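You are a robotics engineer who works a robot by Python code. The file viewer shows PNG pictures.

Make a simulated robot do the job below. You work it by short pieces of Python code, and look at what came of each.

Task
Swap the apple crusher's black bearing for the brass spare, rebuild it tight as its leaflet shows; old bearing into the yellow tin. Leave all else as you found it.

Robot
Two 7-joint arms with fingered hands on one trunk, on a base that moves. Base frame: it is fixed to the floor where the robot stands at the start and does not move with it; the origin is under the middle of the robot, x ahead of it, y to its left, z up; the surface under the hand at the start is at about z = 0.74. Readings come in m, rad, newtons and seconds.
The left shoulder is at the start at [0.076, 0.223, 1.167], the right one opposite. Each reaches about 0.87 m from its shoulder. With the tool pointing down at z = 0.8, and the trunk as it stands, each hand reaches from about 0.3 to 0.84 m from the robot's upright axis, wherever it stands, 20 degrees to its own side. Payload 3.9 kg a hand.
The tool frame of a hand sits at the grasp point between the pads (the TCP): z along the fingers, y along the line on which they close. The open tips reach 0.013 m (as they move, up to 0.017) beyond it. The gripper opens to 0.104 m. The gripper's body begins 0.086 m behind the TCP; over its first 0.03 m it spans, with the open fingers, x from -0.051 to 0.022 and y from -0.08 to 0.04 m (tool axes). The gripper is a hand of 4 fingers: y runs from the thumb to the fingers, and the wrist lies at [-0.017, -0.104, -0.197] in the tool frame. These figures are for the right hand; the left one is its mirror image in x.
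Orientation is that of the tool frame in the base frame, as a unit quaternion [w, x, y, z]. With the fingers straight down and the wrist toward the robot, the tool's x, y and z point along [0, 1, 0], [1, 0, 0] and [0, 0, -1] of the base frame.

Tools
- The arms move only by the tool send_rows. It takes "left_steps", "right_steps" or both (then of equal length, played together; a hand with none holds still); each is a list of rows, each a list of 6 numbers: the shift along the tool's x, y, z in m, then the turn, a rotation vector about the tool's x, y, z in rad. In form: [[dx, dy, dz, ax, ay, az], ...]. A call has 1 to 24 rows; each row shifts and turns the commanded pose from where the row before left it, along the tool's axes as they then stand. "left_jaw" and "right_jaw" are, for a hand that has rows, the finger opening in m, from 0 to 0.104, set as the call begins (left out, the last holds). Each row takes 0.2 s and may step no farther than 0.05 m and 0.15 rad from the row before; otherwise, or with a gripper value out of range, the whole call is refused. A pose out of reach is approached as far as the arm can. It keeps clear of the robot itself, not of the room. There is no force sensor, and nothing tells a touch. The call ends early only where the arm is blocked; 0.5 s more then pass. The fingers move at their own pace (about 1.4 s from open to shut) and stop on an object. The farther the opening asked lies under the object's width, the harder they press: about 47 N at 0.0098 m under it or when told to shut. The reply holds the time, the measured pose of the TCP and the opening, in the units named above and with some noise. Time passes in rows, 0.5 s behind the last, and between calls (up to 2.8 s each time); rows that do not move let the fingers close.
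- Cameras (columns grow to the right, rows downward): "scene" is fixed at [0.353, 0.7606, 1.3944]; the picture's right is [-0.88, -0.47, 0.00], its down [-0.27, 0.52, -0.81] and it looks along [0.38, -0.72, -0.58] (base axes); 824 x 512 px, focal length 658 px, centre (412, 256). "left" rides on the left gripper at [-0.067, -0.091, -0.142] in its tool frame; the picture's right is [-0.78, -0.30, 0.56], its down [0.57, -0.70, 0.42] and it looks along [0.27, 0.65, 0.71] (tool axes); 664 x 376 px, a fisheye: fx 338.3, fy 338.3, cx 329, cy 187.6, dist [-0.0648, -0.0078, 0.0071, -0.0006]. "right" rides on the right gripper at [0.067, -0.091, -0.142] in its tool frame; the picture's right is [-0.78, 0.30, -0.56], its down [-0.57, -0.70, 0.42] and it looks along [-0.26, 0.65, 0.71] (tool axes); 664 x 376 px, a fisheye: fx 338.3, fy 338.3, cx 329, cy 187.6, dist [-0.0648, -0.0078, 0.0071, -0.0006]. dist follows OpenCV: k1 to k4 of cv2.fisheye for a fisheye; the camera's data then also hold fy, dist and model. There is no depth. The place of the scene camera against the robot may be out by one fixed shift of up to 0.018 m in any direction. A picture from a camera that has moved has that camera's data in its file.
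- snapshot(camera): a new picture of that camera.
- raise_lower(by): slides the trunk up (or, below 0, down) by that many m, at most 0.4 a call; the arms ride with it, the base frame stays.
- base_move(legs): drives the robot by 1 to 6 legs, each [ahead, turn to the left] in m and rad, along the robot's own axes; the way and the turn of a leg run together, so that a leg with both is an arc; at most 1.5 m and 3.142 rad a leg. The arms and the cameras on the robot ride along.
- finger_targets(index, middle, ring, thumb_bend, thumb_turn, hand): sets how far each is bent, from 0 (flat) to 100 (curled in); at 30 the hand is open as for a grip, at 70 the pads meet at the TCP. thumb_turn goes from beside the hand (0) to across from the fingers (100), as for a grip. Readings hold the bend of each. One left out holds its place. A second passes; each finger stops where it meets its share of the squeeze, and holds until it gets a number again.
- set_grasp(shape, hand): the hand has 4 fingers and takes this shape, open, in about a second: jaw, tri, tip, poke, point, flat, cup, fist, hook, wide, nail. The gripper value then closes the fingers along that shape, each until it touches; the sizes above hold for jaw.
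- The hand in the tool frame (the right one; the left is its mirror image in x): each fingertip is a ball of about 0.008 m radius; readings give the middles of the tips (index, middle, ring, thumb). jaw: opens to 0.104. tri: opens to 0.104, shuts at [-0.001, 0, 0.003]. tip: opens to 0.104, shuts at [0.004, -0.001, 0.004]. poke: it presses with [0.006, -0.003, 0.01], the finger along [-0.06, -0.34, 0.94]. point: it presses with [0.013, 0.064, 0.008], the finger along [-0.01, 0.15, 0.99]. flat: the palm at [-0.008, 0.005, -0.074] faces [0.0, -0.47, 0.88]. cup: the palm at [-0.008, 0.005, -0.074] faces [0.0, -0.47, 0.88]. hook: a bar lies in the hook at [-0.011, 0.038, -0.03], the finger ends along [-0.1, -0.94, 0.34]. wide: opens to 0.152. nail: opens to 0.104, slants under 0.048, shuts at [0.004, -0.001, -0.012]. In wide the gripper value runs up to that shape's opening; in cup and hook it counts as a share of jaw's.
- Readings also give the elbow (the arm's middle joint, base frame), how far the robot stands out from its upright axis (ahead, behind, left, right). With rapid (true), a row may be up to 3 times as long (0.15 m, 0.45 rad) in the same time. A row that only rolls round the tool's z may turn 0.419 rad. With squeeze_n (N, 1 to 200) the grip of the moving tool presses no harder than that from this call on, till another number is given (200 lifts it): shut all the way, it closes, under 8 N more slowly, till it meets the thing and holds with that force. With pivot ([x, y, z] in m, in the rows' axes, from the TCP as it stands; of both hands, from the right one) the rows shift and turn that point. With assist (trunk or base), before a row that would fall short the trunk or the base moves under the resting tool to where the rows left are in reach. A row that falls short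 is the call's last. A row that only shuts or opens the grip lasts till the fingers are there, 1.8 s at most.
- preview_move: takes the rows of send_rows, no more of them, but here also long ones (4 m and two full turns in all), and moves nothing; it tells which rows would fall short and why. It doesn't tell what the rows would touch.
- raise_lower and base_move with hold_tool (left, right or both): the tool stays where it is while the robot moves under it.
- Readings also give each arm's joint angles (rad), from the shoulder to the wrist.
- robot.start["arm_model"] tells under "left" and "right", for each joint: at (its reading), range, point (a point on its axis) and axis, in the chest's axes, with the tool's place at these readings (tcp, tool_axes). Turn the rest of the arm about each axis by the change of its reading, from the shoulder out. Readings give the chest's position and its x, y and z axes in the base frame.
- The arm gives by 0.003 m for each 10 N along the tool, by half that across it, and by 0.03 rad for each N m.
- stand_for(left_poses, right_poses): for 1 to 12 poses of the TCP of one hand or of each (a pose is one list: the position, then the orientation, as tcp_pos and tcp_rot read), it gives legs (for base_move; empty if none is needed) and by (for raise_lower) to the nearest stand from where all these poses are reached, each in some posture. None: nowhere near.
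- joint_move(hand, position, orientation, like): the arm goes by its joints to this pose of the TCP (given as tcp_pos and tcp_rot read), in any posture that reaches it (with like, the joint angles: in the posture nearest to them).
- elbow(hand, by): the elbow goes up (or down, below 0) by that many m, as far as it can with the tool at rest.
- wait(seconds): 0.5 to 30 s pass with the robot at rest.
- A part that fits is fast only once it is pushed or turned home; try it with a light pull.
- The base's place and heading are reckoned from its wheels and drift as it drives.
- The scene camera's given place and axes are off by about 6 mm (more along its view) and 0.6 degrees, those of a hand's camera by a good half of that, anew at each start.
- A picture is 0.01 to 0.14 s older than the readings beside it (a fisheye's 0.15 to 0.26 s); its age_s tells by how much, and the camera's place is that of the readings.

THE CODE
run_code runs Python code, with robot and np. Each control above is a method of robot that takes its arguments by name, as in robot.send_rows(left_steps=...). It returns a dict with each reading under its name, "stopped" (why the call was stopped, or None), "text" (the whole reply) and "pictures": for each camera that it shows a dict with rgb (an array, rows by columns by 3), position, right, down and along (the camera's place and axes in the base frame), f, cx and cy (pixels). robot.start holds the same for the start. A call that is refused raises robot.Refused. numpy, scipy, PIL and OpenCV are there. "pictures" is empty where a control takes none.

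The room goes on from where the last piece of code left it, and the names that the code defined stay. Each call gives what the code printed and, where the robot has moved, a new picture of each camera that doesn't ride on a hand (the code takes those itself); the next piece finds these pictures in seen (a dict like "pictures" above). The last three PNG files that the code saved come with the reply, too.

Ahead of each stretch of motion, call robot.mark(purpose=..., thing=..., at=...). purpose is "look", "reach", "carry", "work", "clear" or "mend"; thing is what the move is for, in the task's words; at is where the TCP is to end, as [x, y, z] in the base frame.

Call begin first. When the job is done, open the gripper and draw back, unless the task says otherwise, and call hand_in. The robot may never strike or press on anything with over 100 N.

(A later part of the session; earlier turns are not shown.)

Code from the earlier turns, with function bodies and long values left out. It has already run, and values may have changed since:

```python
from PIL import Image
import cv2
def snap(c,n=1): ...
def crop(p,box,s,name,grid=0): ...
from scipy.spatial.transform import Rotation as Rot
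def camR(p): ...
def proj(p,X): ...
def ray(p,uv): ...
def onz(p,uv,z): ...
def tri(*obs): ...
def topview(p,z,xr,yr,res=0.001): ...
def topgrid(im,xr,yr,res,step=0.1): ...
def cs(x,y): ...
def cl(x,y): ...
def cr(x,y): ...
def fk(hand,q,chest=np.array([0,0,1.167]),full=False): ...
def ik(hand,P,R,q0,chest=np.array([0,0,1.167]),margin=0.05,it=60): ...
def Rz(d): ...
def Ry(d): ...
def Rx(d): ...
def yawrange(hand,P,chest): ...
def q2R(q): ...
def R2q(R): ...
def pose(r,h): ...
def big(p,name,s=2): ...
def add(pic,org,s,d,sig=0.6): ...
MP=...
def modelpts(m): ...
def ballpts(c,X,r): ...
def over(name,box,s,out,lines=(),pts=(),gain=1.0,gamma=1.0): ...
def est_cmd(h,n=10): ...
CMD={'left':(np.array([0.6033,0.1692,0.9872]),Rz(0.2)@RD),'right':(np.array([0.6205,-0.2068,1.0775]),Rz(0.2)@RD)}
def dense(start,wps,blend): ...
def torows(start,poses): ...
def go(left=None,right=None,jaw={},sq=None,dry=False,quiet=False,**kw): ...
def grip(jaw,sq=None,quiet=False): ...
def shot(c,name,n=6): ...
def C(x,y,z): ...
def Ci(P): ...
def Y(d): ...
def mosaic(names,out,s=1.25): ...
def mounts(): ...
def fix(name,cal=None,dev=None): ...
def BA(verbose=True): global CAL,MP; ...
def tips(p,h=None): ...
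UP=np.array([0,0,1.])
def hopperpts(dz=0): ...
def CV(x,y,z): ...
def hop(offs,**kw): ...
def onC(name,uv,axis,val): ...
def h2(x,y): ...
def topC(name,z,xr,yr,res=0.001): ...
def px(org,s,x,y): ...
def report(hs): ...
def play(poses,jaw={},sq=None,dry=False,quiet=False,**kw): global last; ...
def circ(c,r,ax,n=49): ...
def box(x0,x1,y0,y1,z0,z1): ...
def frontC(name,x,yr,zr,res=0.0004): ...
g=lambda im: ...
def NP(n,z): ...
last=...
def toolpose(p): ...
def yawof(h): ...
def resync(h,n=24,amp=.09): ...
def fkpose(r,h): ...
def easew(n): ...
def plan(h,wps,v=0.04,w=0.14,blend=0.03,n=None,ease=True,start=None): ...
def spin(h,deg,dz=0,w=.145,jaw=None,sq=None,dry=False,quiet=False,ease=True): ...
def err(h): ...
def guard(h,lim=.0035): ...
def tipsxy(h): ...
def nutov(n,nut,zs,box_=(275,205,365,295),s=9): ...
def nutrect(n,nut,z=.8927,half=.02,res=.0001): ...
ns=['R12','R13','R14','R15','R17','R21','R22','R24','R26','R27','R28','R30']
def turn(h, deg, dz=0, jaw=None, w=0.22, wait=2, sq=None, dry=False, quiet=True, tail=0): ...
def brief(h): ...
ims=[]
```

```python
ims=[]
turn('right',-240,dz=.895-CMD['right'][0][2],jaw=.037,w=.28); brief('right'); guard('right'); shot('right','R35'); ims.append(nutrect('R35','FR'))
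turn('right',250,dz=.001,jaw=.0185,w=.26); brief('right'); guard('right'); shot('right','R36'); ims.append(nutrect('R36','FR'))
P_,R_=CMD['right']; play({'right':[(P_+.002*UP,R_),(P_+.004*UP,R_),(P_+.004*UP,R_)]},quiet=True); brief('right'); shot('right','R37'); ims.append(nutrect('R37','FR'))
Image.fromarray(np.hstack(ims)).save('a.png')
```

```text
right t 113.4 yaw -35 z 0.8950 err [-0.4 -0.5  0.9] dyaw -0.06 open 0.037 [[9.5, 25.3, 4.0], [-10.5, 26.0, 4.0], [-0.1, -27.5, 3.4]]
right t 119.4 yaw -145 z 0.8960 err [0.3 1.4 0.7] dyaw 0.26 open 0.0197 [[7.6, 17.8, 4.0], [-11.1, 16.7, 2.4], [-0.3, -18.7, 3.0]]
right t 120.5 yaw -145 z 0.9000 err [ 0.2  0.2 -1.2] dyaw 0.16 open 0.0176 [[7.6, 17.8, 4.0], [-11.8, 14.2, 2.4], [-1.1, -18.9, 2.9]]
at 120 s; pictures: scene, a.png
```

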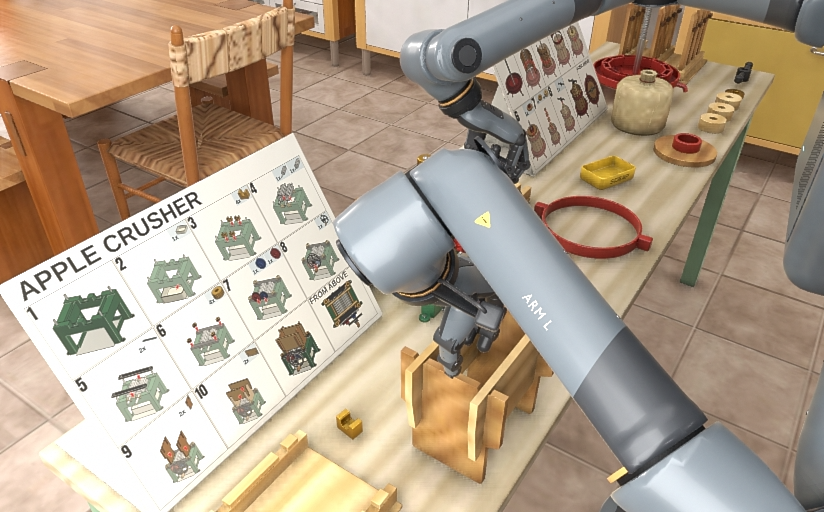

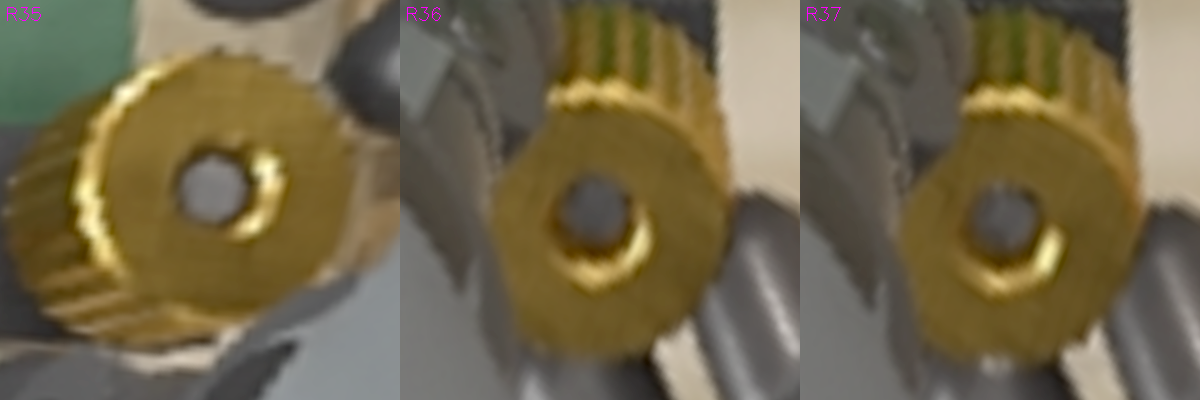

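```python
def brass(im):
    hsv=cv2.cvtColor(im,cv2.COLOR_RGB2HSV); return (hsv[...,0]>=15)&(hsv[...,0]<=38)&(hsv[...,1]>150)&(hsv[...,2]>30)
def nuth(n,nut,zg=.89,R=.0137):
    c=Ci(NP(nut,zg)); res=.0002; half=.034
    im=topC(n,zg,(c[0]-half,c[0]+half),(c[1]-half,c[1]+half),res); m=brass(im).astype(np.uint8)
    m=cv2.morphologyEx(m,cv2.MORPH_OPEN,np.ones((5,5),np.uint8)); k,lab,st,cen=cv2.connectedComponentsWithStats(m)
    m=lab==(1+np.argmax(st[1:,4])); r,cc=np.nonzero(m); X=np.c_[half-r*res,half-cc*res]
    cam=Ci(fix(n)['position'])-c; u=cam[:2]/np.linalg.norm(cam[:2]); ext=np.percentile(X@u,99.8)+.0003
    D=np.linalg.norm(cam[:2]); zb=zg+cam[2]*(1-(D-R)/(D-ext))
    return zb
for n in ['R12','R13','R14','R17','R22','R24','R25','R26','R27','R28','R29','R30','R31','R32','R33','R34','R35','R36','R37']:
    print(n,'%.1f'%((nuth(n,'FR')-.878)*1000),end='; ')
```

```text
R12 2.5; R13 1.3; R14 1.3; R17 1.7; R22 4.0; R24 1.3; R25 3.5; R26 1.5; R27 2.7; R28 2.7; R29 3.4; R30 3.0; R31 4.4; R32 3.8; R33 4.4; R34 6.1; R35 5.7; R36 5.9; R37 6.7;
at 120 s; pictures: none, as the robot has not moved
```

```python
cnt=[37]
def nshot(h,n=3):
    cnt[0]+=1; k=h[0].upper()+str(cnt[0]); shot(h,k,n); return k
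H=6.2; ims=[]
for i in range(4):
    zg=.890+(H-1.2)/1000   # about the top of the nut
    turn('right',-250,dz=max(.895,zg-.0015)-CMD['right'][0][2],jaw=.037,w=.28); guard('right'); k=nshot('right'); h0=(nuth(k,'FR')-.878)*1000
    turn('right',250,dz=.0037,jaw=.0185,w=.26); guard('right',.0045); k=nshot('right'); h1=(nuth(k,'FR')-.878)*1000; H+=1.0
    brief('right'); print('  pred %.1f before %.1f after %.1f'%(H,h0,h1)); ims.append(nutrect(k,'FR',z=.897))
    if h1>H+1.8: break
Image.fromarray(np.hstack(ims)).save('a.png')
```

```text
right t 132.2 yaw -145 z 0.8987 err [ 0.5  0.2 -0.4] dyaw 0.57 open 0.0192 [[8.8, 16.3, 4.0], [-10.9, 17.0, 3.3], [0.3, -18.3, 2.8]]
  pred 7.2 before 6.9 after 9.6
at 132 s; pictures: scene, a.png
```

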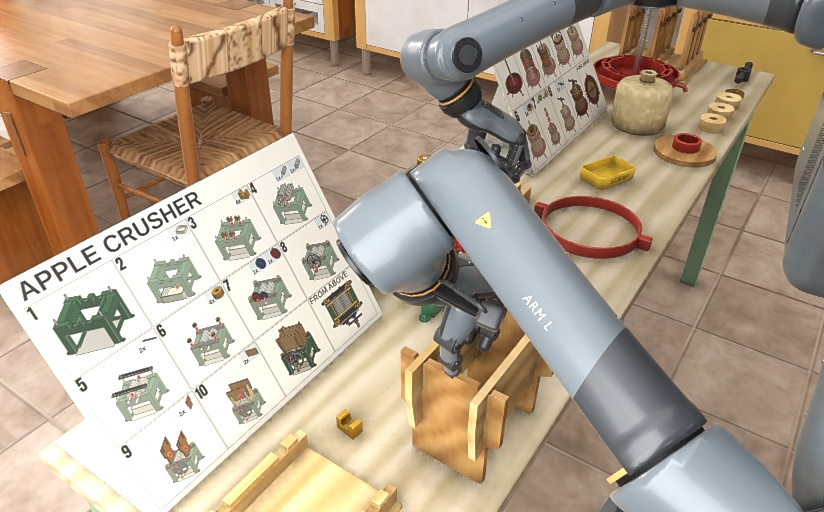

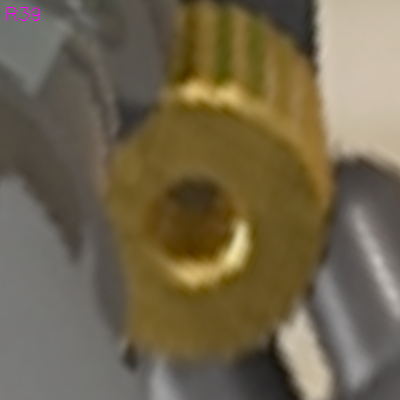

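```python
robot.mark(purpose='carry',thing='front right nut of the apple crusher',at=list(C(-.21,-.11,.755)))
P_,R_=CMD['right']; go(None,[(P_+.014*UP,R_)],v=.005,quiet=True); brief('right'); k=nshot('right',5)
print((nuth(k,'FR')-.878)*1000)
over(k,(255,195,375,315),7,'a.png',gamma=.7);
```

```text
right t 133.5 yaw -145 z 0.9127 err [ 0.8 -0.4  0. ] dyaw 0.37 open 0.0194 [[7.8, 16.9, 3.8], [-10.9, 18.2, 2.7], [0.3, -18.3, 2.8]]
24.172498810035357
at 133 s; pictures: scene, a.png
```

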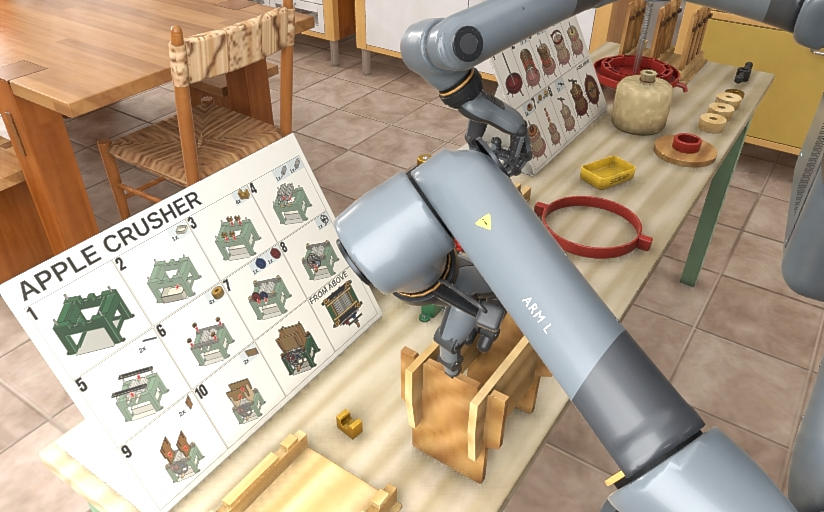

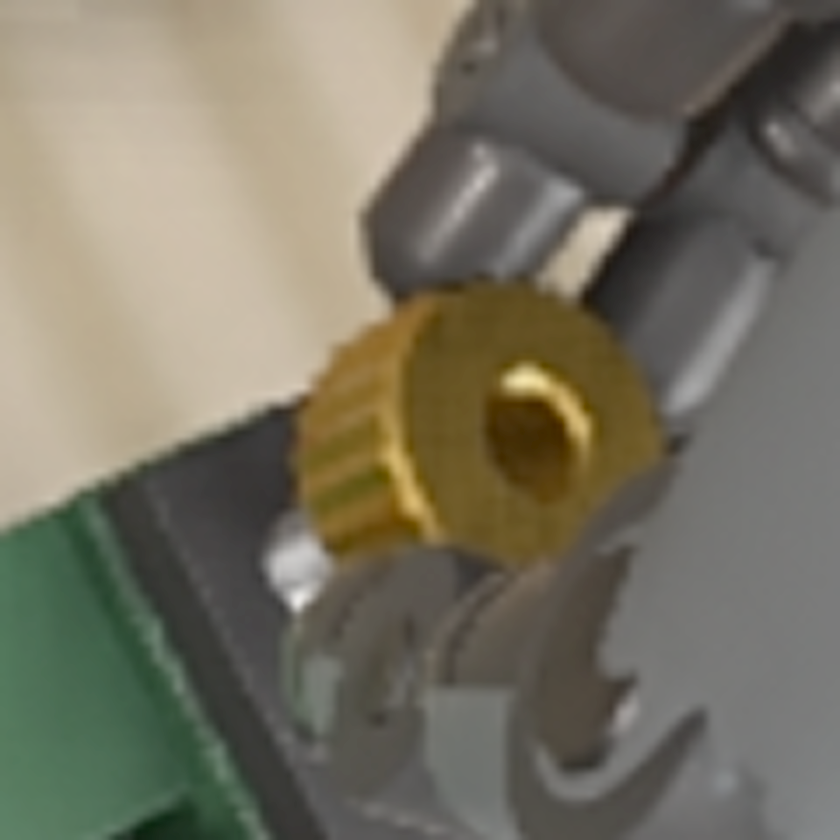

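```python
PARK={'FR':(-.225,-.115),'BR':(-.225,-.045),'FL':(-.225,.025),'BL':(-.225,.09)}
W=[(C(-.075,-.10,.945),Y(200)),(C(-.19,-.125,.90),Y(125)),(C(*PARK['FR'],.80),Y(90)),(C(*PARK['FR'],.761),Y(90))]
if go(None,W,dry=True,blend=.04):
    robot.mark(purpose='carry',thing='front right nut of the apple crusher',at=list(C(*PARK['FR'],.754)))
    go(None,W,blend=.04); brief('right')
    P_,R_=CMD['right']; play({'right':[(C(*PARK['FR'],z),R_) for z in(.758,.7555,.754,.754)]}); brief('right'); k=nshot('right',5)
    over(k,(255,195,375,315),7,'a.png',gamma=.7)
```

```text
19 rows: ok
right t 137.8 C [-0.225 -0.115  0.761] err [-0.6  2.6 -0.5] fk [-0.4  2.5 -1. ] deg [ 0.11 -0.01  0.17] [ 0.24 -0.04  0.35] open 0.0186 [63.0, 63.0, 100.0, 63.0, 100.0] q [1.243, 1.354, -1.993, 2.332, 1.134, -0.264, -0.202] cz 1.1643
right t 137.8 yaw 90 z 0.7610 err [-0.5  2.5 -0.8] dyaw 0.35 open 0.0186 [[7.8, 16.9, 3.8], [-10.9, 18.2, 2.7], [0.3, -18.3, 2.8]]
right t 139.1 C [-0.225 -0.115  0.754] err [ 0.9  0.8 -0.1] fk [-0.3  1.1 -0.3] deg [ 0.11 -0.01  0.17] [0.19 0.05 0.22] open 0.0185 [63.0, 63.0, 98.0, 63.0, 100.0] q [1.225, 1.344, -1.99, 2.316, 1.122, -0.258, -0.199] cz 1.1643
right t 139.1 yaw 90 z 0.7540 err [ 0.1  1.  -0.2] dyaw 0.22 open 0.0185 [[7.8, 16.9, 3.8], [-10.9, 18.2, 2.7], [0.3, -18.3, 2.8]]
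at 139 s; pictures: scene, a.png
```

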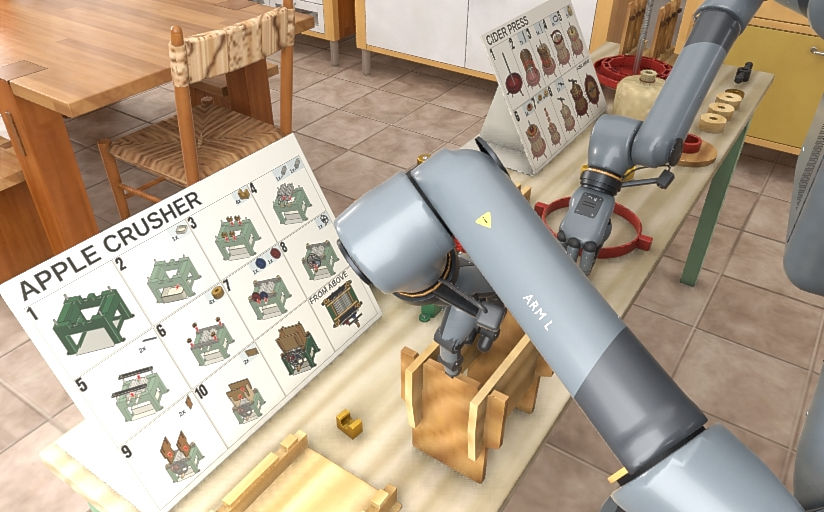

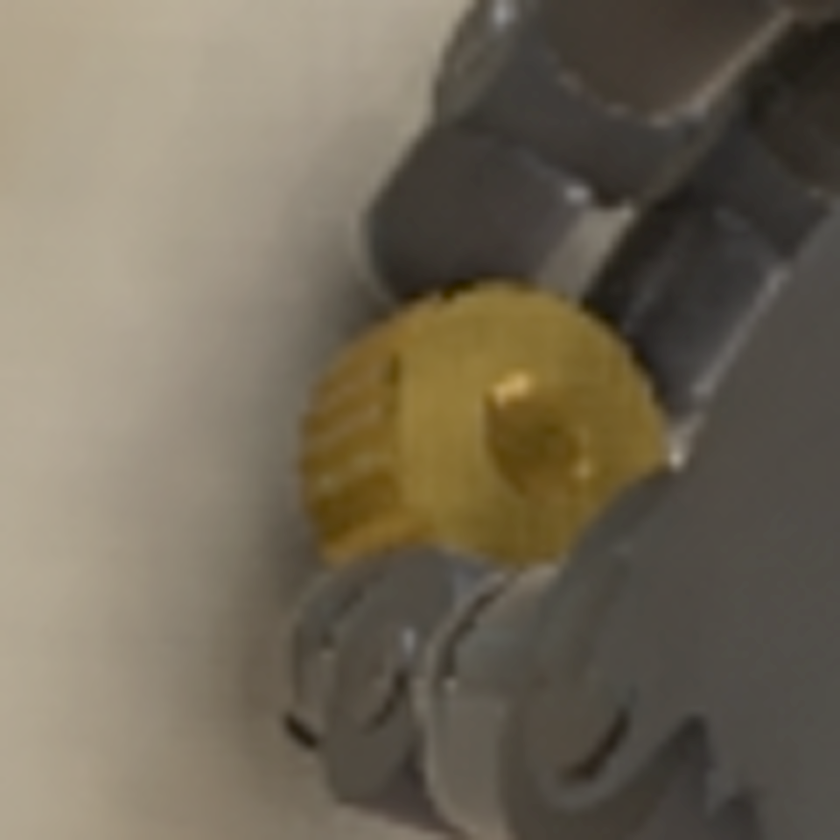

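```python
play({'right':[(C(*PARK['FR'],z),R_) for z in(.7525,.7515,.7515)]}); brief('right'); k1=nshot('right',5)
robot.mark(purpose='clear',thing='front right nut of the apple crusher',at=list(C(*PARK['FR'],.79)))
grip({'right':.037}); k2=nshot('right',5)
Image.fromarray(np.hstack([over(n,(275,205,375,305),7,None,gamma=.7) for n in(k,k1,k2)])[::1]).resize((1575,525)).save('a.png')
```

```text
right t 140.2 C [-0.225  -0.115   0.7515] err [-0.4 -0.1  0.8] fk [0.2 0.7 1.8] deg [ 0.11 -0.01  0.17] [ 0.26 -0.    0.19] open 0.0197 [63.0, 62.0, 100.0, 63.0, 100.0] q [1.225, 1.344, -1.991, 2.314, 1.124, -0.255, -0.202] cz 1.1643
right t 140.2 yaw 90 z 0.7515 err [-0.   0.4  1.5] dyaw 0.19 open 0.0197 [[7.8, 16.9, 3.8], [-10.9, 18.2, 2.7], [0.3, -18.3, 2.8]]
right t 141.7 C [-0.225  -0.115   0.7515] err [-0.5 -0.3  0.4] fk [-0.   0.2  1.2] deg [ 0.11 -0.01  0.17] [ 0.2  -0.01  0.19] open 0.0413 [53.0, 57.0, 95.0, 52.0, 100.0] q [1.223, 1.344, -1.991, 2.313, 1.122, -0.255, -0.202] cz 1.1643
at 142 s; pictures: scene, a.png
```

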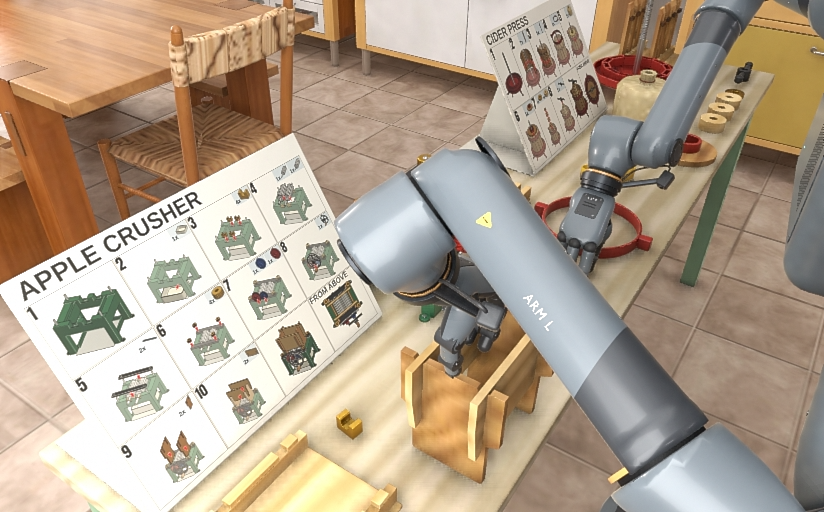

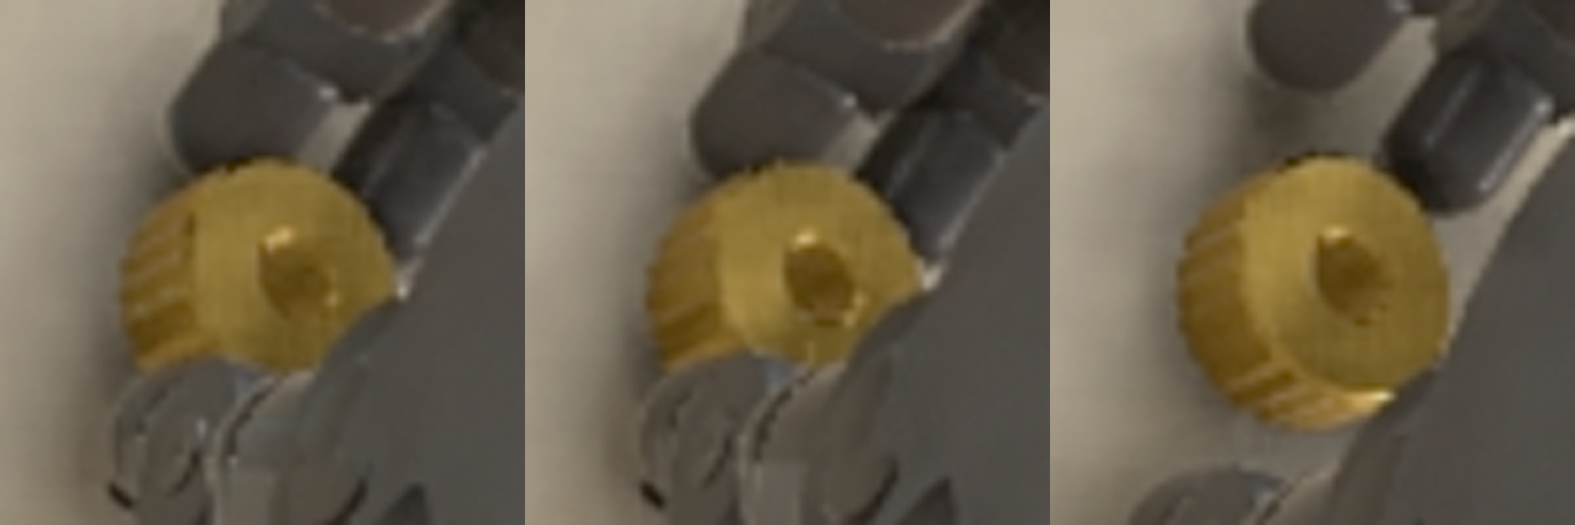

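```python
ZT=.7405
W=[(C(*PARK['FR'],.80),Y(90)),(C(-.17,-.14,.93),Y(50)),(C(0.0,-.11,.945),Y(-15)),(NP('BR',.925),Y(-45))]
if go(None,W,dry=True,blend=.04):
    robot.mark(purpose='reach',thing='rear right nut of the apple crusher',at=list(NP('BR',.890)))
    go(None,W,blend=.04,jaw={'right':.04}); k=nshot('right',5)
    over(k,(0,130,400,376),3.5,'a.png',pts=[v for kk,v in modelpts(MP).items() if kk[:4] in('stud',)],gamma=.7); print(k)
    print([l for l in last['text'].split('\n') if 'allow' in l])
```

```text
20 rows: ok
right t 148.5 C [ 0.0642 -0.086   0.925 ] err [ 1.8 -0.4 -1. ] fk [0.7 0.9 0.6] deg [0.03 0.25 0.3 ] [0.12 0.13 0.31] open 0.0404 [55.0, 54.0, 95.0, 54.0, 100.0] q [0.782, 0.145, -0.496, 1.405, -0.136, -1.911, 1.372] cz 1.167
R44
["right joints allow a turn about the tool's z of: [0.698, -2.967]"]
at 149 s; pictures: scene, a.png
```

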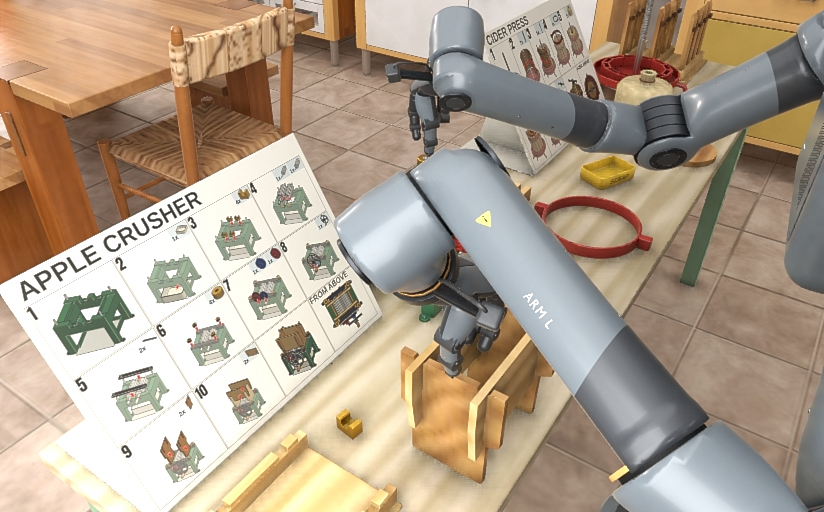

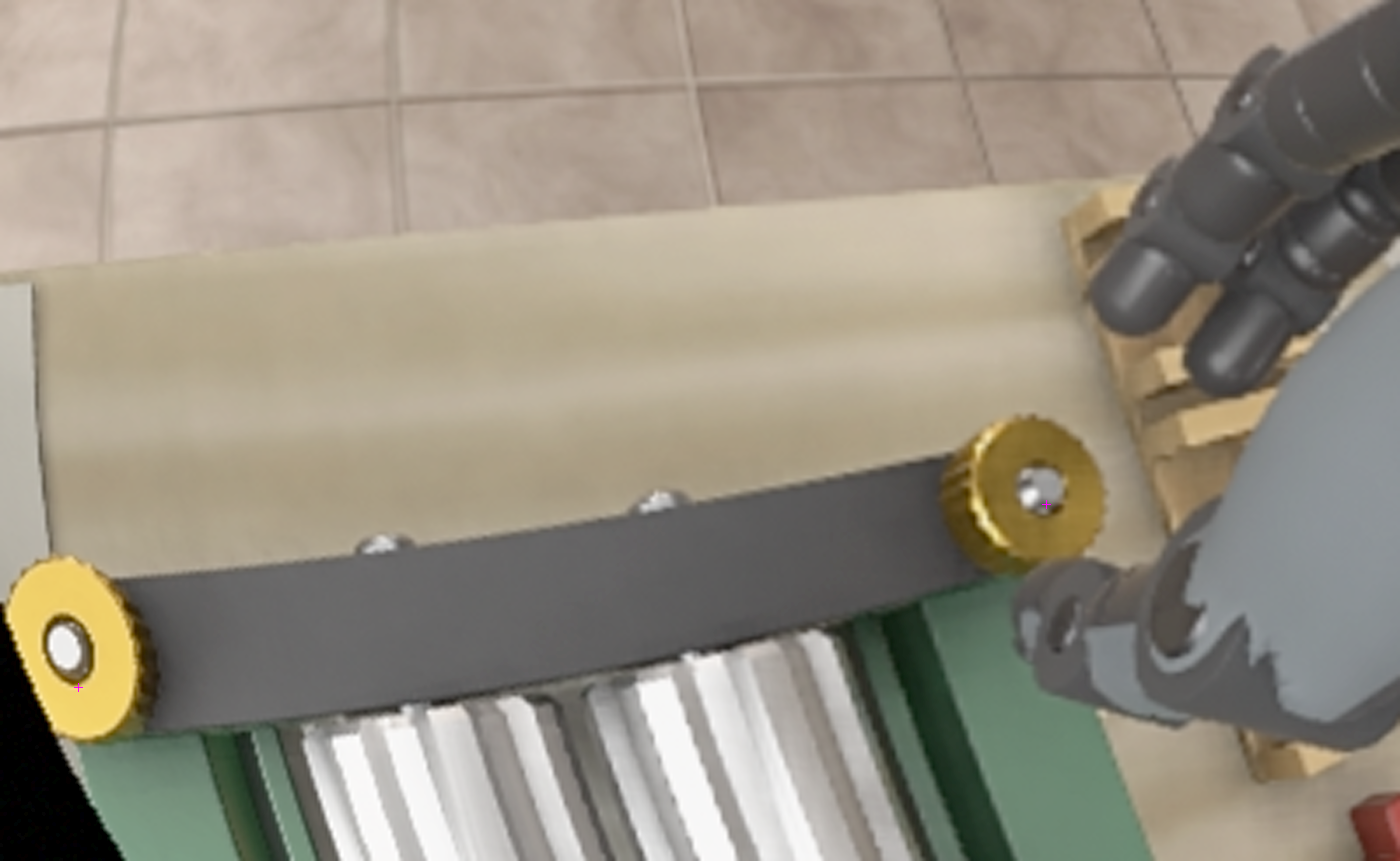

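```python
R_=CMD['right'][1]
play({'right':[(NP('BR',z),R_) for z in(.918,.905,.895,.891,.890,.890)]}); guard('right'); k=nshot('right',5)
over(k,(0,150,400,376),3.5,'a.png',[circ(Ci(NP('BR',.890)),.0135,2)],pts=[v for kk,v in modelpts(MP).items() if kk[:4] in('stud',)],gamma=.7); print(k)
for a in(-60,-75,-90,-110): print(a,end=' '); spin('right',a+45,dry=True)
for a in(110,125,135): print(a,end=' '); spin('right',a+45,dry=True)
```

```text
right t 149.8 C [ 0.0642 -0.086   0.89  ] err [ 0.7  0.6 -0.2] fk [ 1.3 -0.1 -0.3] deg [0.07 0.15 0.55] [0.03 0.08 0.49] open 0.0404 [55.0, 54.0, 95.0, 54.0, 100.0] q [0.731, 0.14, -0.518, 1.372, -0.154, -1.838, 1.4] cz 1.167
R45
-60 2 rows: ok
-75 5 rows: ok
-90 8 rows: ok
-110 10 rows: ok
110 21 rows: ok
125 23 rows: ok
135 24 rows: ok
at 150 s; pictures: scene, a.png
```

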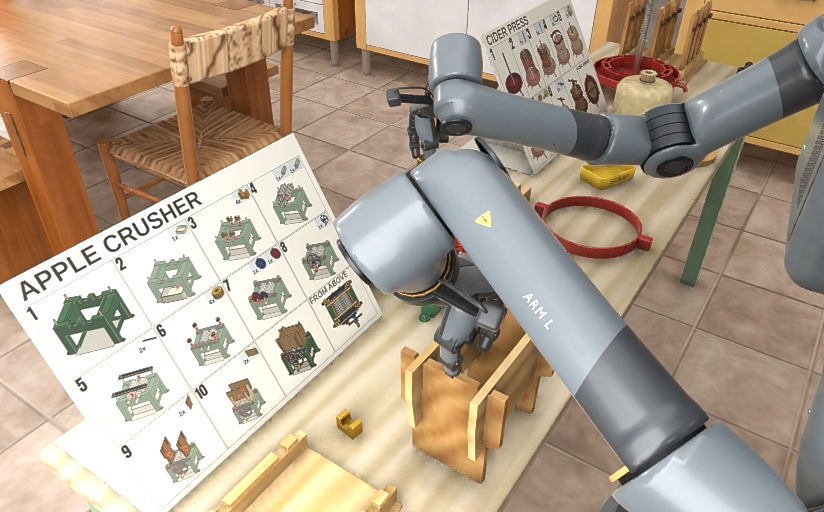

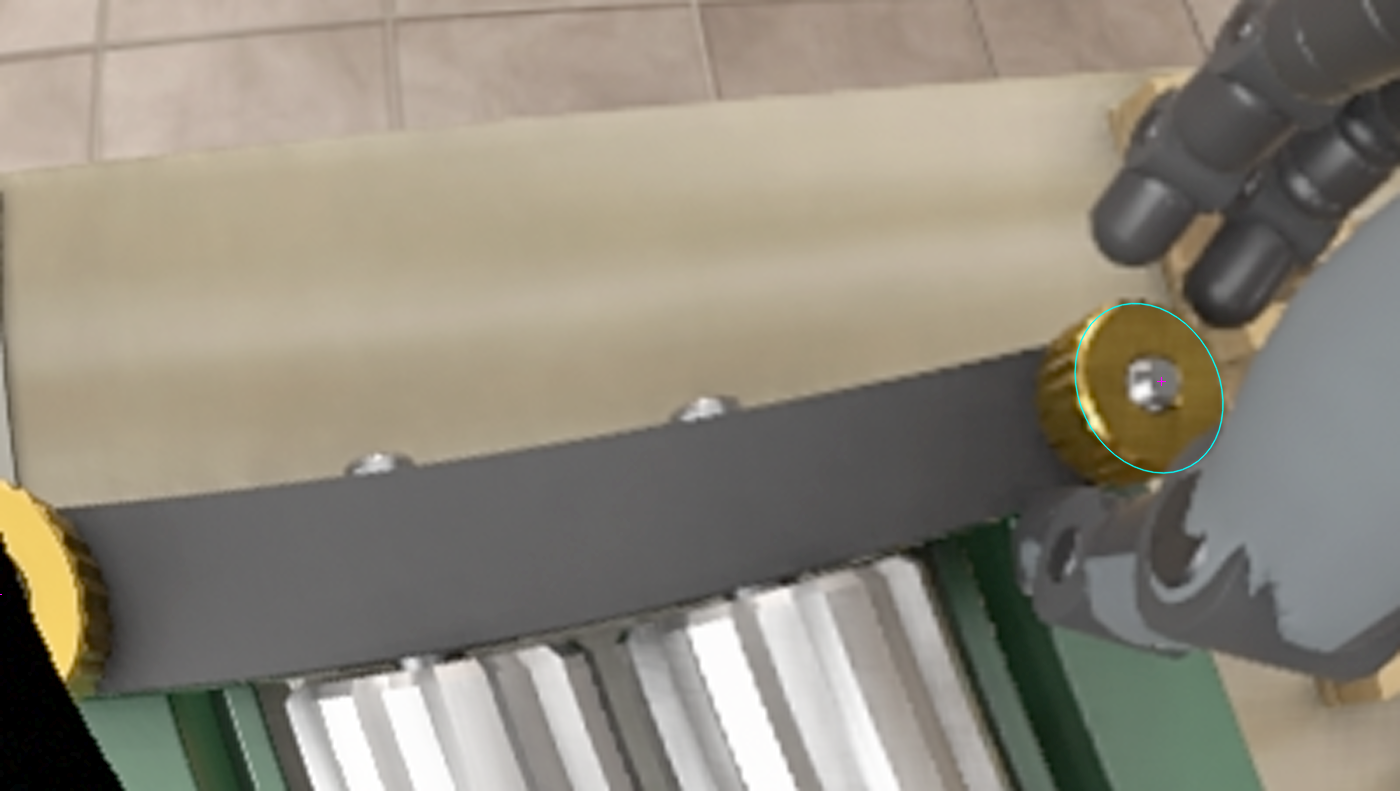

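```python
robot.mark(purpose='work',thing='rear right nut of the apple crusher',at=list(NP('BR',.899)))
ims=[nutrect(k,'BR')]
turn('right',60,dz=.0002,jaw=.0175,w=.1,wait=3); brief('right'); guard('right')
P_,R_=CMD['right']; play({'right':[(P_,R_),(P_,R_),(NP('BR',.8945),R_)]},jaw={'right':.037},quiet=True)
turn('right',-115,jaw=None,w=.24,wait=0); brief('right'); guard('right'); k=nshot('right'); ims.append(nutrect(k,'BR'))
over(k,(0,100,664,376),2.2,'b.png',gamma=.6)
turn('right',110,dz=.0003,jaw=.018,w=.2); brief('right'); guard('right')
turn('right',115,dz=.0005,w=.2,wait=0); brief('right'); guard('right'); k=nshot('right'); ims.append(nutrect(k,'BR'))
Image.fromarray(np.hstack(ims)).save('a.png')
```

```text
right t 154.1 yaw 15 z 0.8902 err [ 0.  -0.4 -1. ] dyaw 0.14 open 0.0204 [[7.8, 16.2, 2.9], [-10.3, 17.1, 4.7], [-1.2, -19.3, 3.5]]
right t 158.7 yaw -100 z 0.8945 err [-0.6  1.8  1. ] dyaw 0.17 open 0.0361 [[9.2, 26.4, 4.1], [-10.9, 26.8, 3.9], [0.2, -26.7, 3.2]]
right t 163.0 yaw 10 z 0.8948 err [-0.2  1.2  0.2] dyaw 0.21 open 0.0194 [[8.4, 17.7, 4.8], [-10.9, 17.2, 4.4], [-0.9, -19.2, 2.5]]
right t 166.3 yaw 125 z 0.8953 err [-0.4  0.1 -1.3] dyaw -0.09 open 0.0207 [[7.8, 16.8, 4.0], [-11.1, 16.4, 3.4], [-0.2, -19.3, 2.2]]
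at 166 s; pictures: scene, b.png, a.png
```

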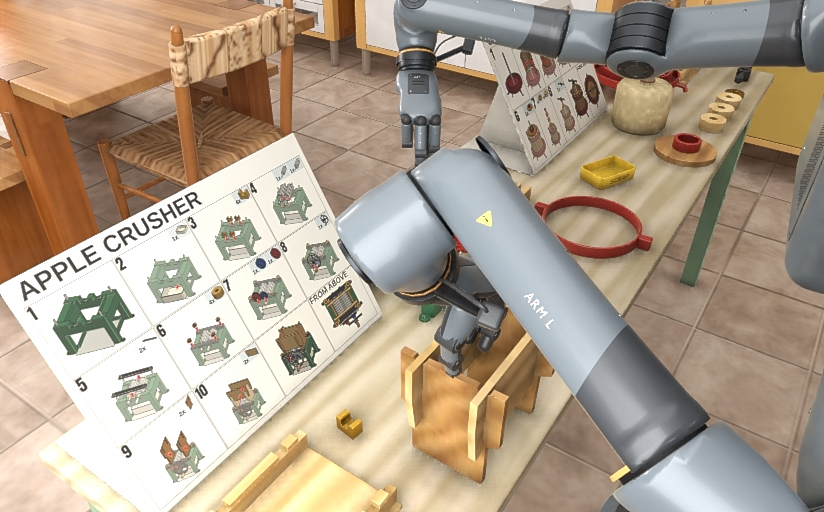

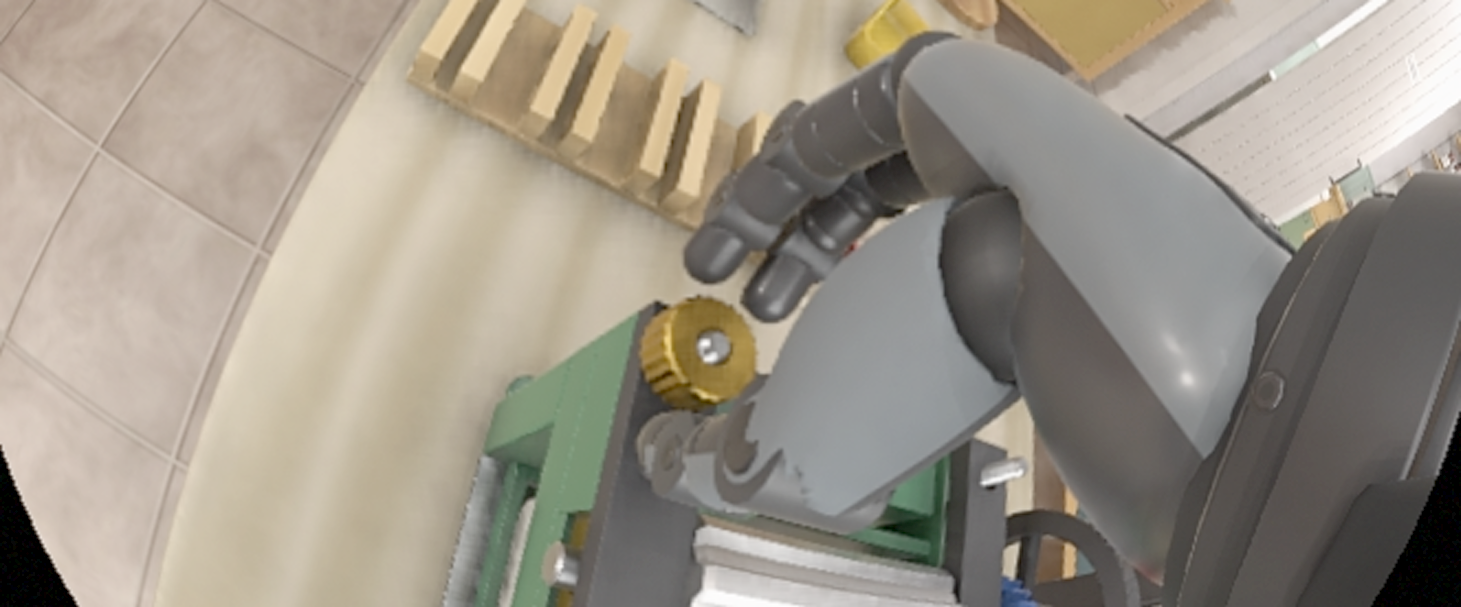

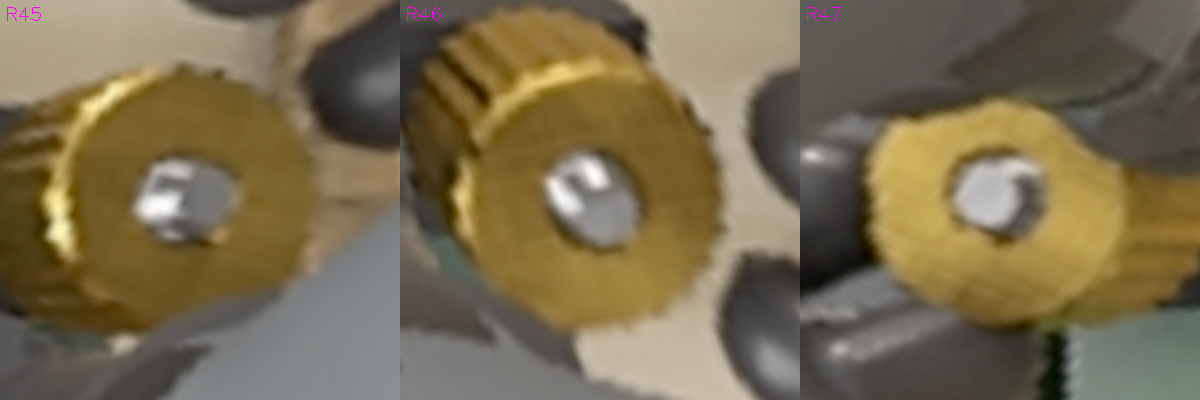

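```python
def strokes(h,nut,y0,y1,done,n,ycur,lift=True):
    # done: degrees already unscrewed
    for i in range(n):
        z=max(.8945,.890+done/360*.0015-.0012)
        turn(h,y0-ycur,dz=z-CMD[h][0][2],jaw=.037,w=.28); guard(h)
        fin=lift and i==n-1
        turn(h,y1-y0,dz=(y1-y0)/360*.0015+(.003 if fin else 0),jaw=.0185,w=.26,tail=1 if fin else 0); guard(h,.0045); done+=y1-y0; ycur=y1
        k=nshot(h); print('deg',done,'pred %.1f meas %.1f'%(done/240+1.3,(nuth(k,nut)-.878)*1000),end=' '); brief(h)
    return done,k
done,k=strokes('right','BR',-105,130,285,5,125)
Image.fromarray(nutrect(k,'BR',z=.897)).save('a.png')
```

```text
deg 520 pred 3.5 meas 2.2 right t 177.3 yaw 130 z 0.8955 err [-0.3  0.8 -0.2] dyaw 0.27 open 0.0209 [[8.1, 17.3, 4.3], [-10.9, 16.6, 3.9], [0.4, -19.6, 3.2]]
deg 755 pred 4.4 meas 2.6 right t 188.5 yaw 130 z 0.8955 err [-0.5  0.2 -0.6] dyaw -0.33 open 0.0186 [[7.6, 16.8, 3.9], [-10.7, 15.2, 4.3], [-0.5, -19.2, 3.7]]
deg 990 pred 5.4 meas 4.4 right t 199.6 yaw 130 z 0.8955 err [-0.6  0.4 -0.1] dyaw -0.08 open 0.0194 [[8.1, 16.8, 4.3], [-11.0, 16.2, 4.3], [0.0, -19.4, 3.1]]
deg 1225 pred 6.4 meas 5.5 right t 210.8 yaw 130 z 0.8955 err [-0.2  0.4 -0.2] dyaw -0.06 open 0.0194 [[8.2, 17.3, 3.5], [-11.3, 15.6, 3.2], [-0.7, -18.0, 2.5]]
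deg 1460 pred 7.4 meas 6.8 right t 222.2 yaw 130 z 0.8985 err [ 0.   0.2 -0.5] dyaw -0.71 open 0.0204 [[8.4, 17.2, 3.8], [-10.5, 17.0, 3.4], [-2.0, -19.7, 2.5]]
at 222 s; pictures: scene, a.png
```

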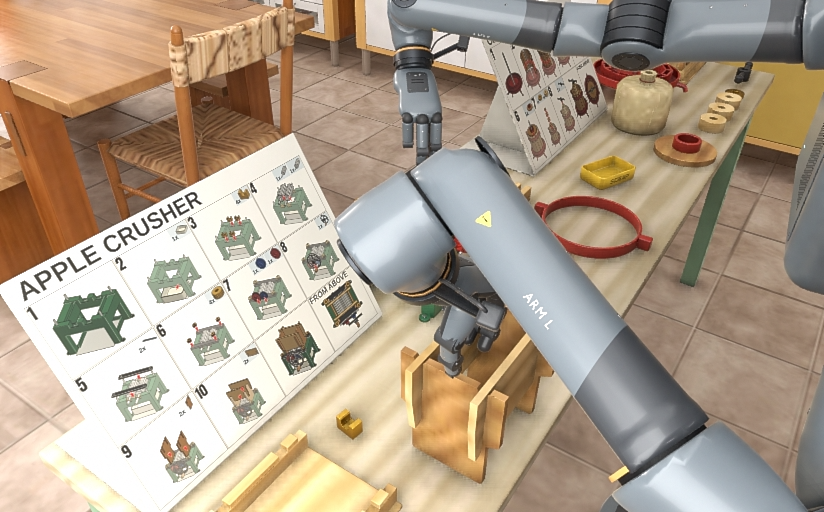

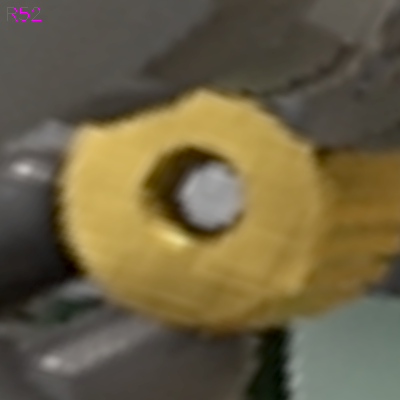

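```python
done,k=strokes('right','BR',-105,130,done,1,130)
Image.fromarray(nutrect(k,'BR',z=.897)).save('a.png')
```

```text
deg 1695 pred 8.4 meas 8.7 right t 233.2 yaw 130 z 0.8989 err [-1.3  0.3 -1. ] dyaw -0.69 open 0.0193 [[7.4, 17.1, 4.1], [-11.3, 17.2, 3.2], [-1.7, -19.3, 3.1]]
at 233 s; pictures: scene, a.png
```

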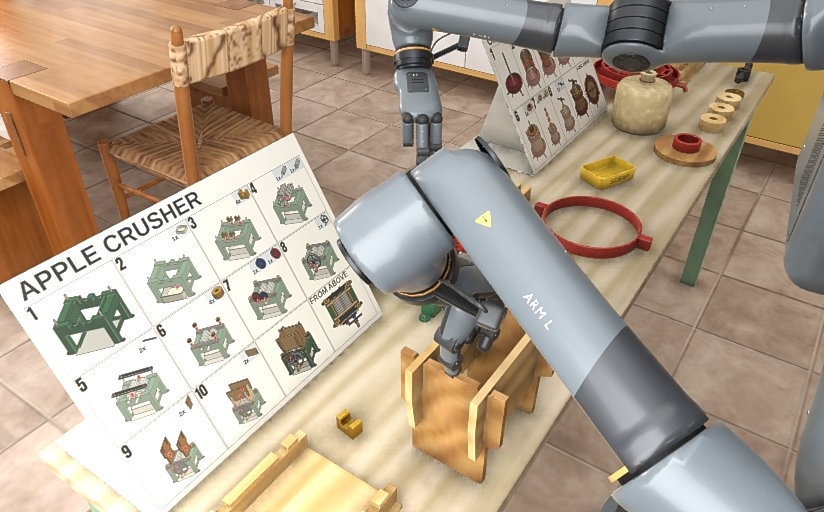

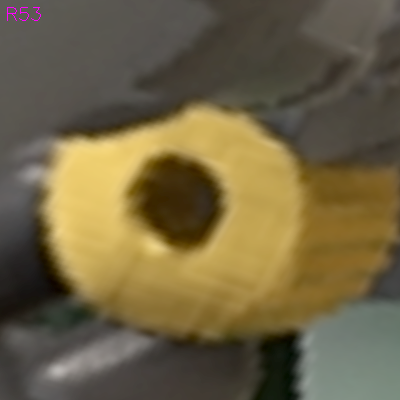

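```python
def liftoff(h,nut):
    P_,R_=CMD[h]; play({h:[(P_+d*UP,R_) for d in(.002,.005,.009,.013,.014)]},quiet=True); brief(h); k=nshot(h); hh=(nuth(k,nut)-.878)*1000; print('nut at',hh); assert hh>17; return k
def park(h,nut,W,yaw):
    robot.mark(purpose='carry',thing=NAME[nut],at=list(C(*PARK[nut],.753)))
    W=W+[(C(*PARK[nut],.80),Y(yaw)),(C(*PARK[nut],.760),Y(yaw))]
    ps=plan(h,W,blend=.04)+[(C(*PARK[nut],z),Y(yaw)) for z in(.756,.7535,.753)]
    assert play({h:ps},dry=True)
    play({h:ps},quiet=True); brief(h); k1=nshot(h)
    robot.mark(purpose='clear',thing=NAME[nut],at=list(C(*PARK[nut],.79)))
    grip({h:.037},quiet=True); k2=nshot(h)
    Image.fromarray(np.hstack([over(n,(275,205,375,305),4,None,gamma=.7) for n in(k1,k2)])).save('a.png'); return k2
NAME={n:s+' nut of the apple crusher' for n,s in dict(FR='front right',BR='rear right',FL='front left',BL='rear left').items()}
robot.mark(purpose='carry',thing=NAME['BR'],at=list(C(*PARK['BR'],.753)))
liftoff('right','BR')
park('right','BR',[(C(.05,-.09,.955),Y(122)),(C(-.2,-.08,.95),Y(92))],90)
```

```text
right t 234.7 yaw 130 z 0.9129 err [-1.3 -0.6 -1.8] dyaw -0.70 open 0.019 [[7.4, 17.1, 4.1], [-11.3, 17.2, 3.2], [-0.9, -18.3, 2.5]]
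nut at 23.821375645888487
17 rows: ok
right t 238.6 yaw 90 z 0.7530 err [ 0.1  3.8 -0.2] dyaw -0.65 open 0.0202 [[7.5, 17.3, 2.7], [-11.3, 17.2, 3.2], [-0.5, -18.3, 3.2]]
at 240 s; pictures: scene, a.png
```

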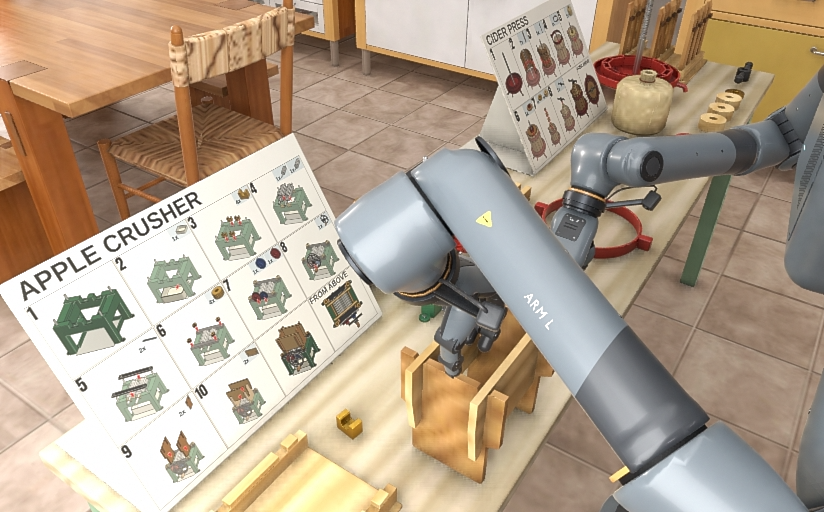

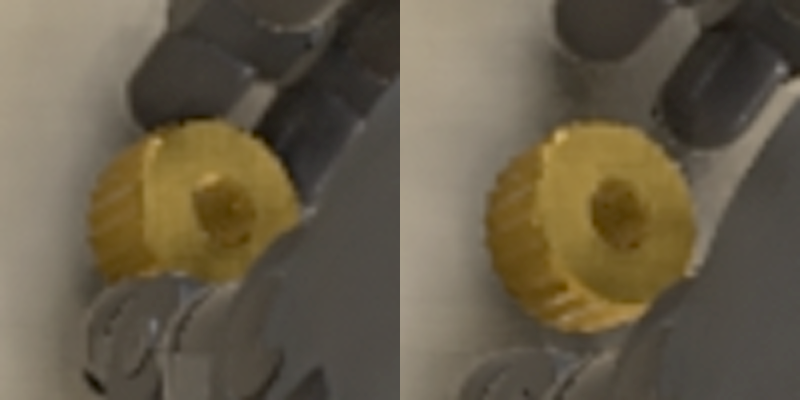

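```python
resync('right',30,.1); report(['right'])
NUTAT={'FR':C(-.225,-.1143,.753),'BR':CMD['right'][0].copy()}; print(Ci(NUTAT['BR']))
W=[(CMD['right'][0]+.05*UP,Y(90)),(C(-.2,-.02,.94),Y(55)),(C(-.1,.06,.95),Y(5)),(NP('FL',.925),Y(-15)),(NP('FL',.89),Y(-15))]
go(None,W,dry=True,blend=.04)
q=last['right_joint angles']
for nut,ys in(('FL',(-15,-35,100,200,225)),('BL',(-15,-60,-75,90,105))):
    print(nut,[(y,round(ik('right',NP(nut,.895),Y(y),[1,.6,-.9,1.7,1,-1.4,.5-y/60],np.array([.127,0,1.165]),it=150)[1],4)) for y in ys])
```

```text
resync right 30 [ 0.5  2.2 -0.5] [ 0.03  0.03 -0.51] res 0.00019
right t 240.1 C [-0.2247 -0.0428  0.7525] err [-0.3  1.9  0.4] fk [-0.9  1.9 -0.2] deg [-0.26 -0.13 -0.24] [-0.04 -0.04 -0.08] open 0.041 [54.0, 55.0, 95.0, 55.0, 100.0] q [0.098, 0.738, -0.744, 2.229, 0.906, -1.145, -0.522] cz 1.1662
[-0.2247 -0.0428  0.7525]
17 rows: ok
FL [(-15, np.float64(0.0)), (-35, np.float64(0.0)), (100, np.float64(0.0)), (200, np.float64(0.0001)), (225, np.float64(0.0001))]
BL [(-15, np.float64(0.0)), (-60, np.float64(0.0)), (-75, np.float64(0.0159)), (90, np.float64(0.0)), (105, np.float64(0.0001))]
at 240 s; pictures: scene
```

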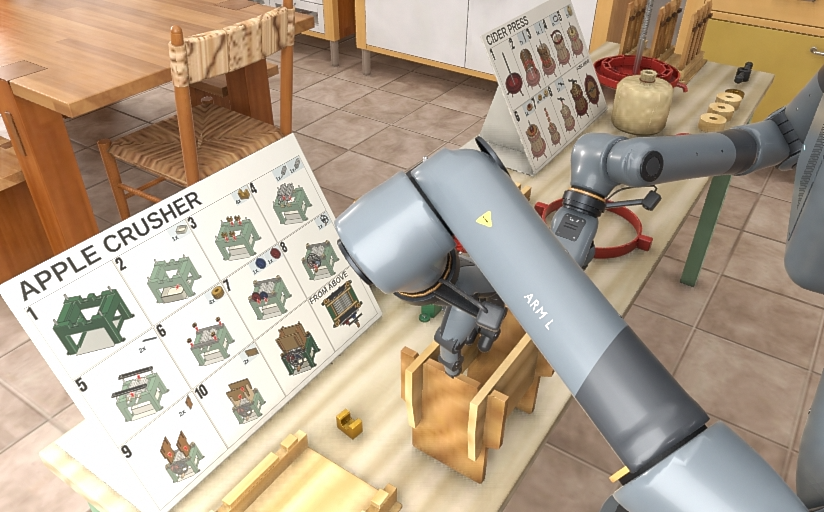

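```python
PARK['BL']=(-.27,.06)
def approach(h,nut,W,yaw,z=.890):
    robot.mark(purpose='reach',thing=NAME[nut],at=list(NP(nut,z)))
    ps=plan(h,W+[(NP(nut,.93),Y(yaw)),(NP(nut,.912),Y(yaw))],blend=.04)
    assert play({h:ps},dry=True)
    play({h:ps},jaw={h:.04},quiet=True); resync(h,16); 
    play({h:[(NP(nut,zz),Y(yaw)) for zz in(.907,.898,z+.002,z,z)]},quiet=True); brief(h); guard(h); k=nshot(h)
    Image.fromarray(nutrect(k,nut)).save('a.png'); return k
k=approach('right','FL',[(CMD['right'][0]+.05*UP,Y(90)),(C(-.2,-.02,.94),Y(55)),(C(-.1,.06,.95),Y(5))],-15)
```

```text
17 rows: ok
resync right 16 [ 0.1  0.2 -0.2] [ 0.04 -0.02  0.01] res 0.00018
right t 245.0 yaw -15 z 0.8900 err [-1.   1.4  0.8] dyaw 0.09 open 0.0409 [[9.5, 28.0, 3.8], [-11.0, 27.7, 3.4], [-0.2, -29.3, 3.0]]
at 245 s; pictures: scene, a.png
```

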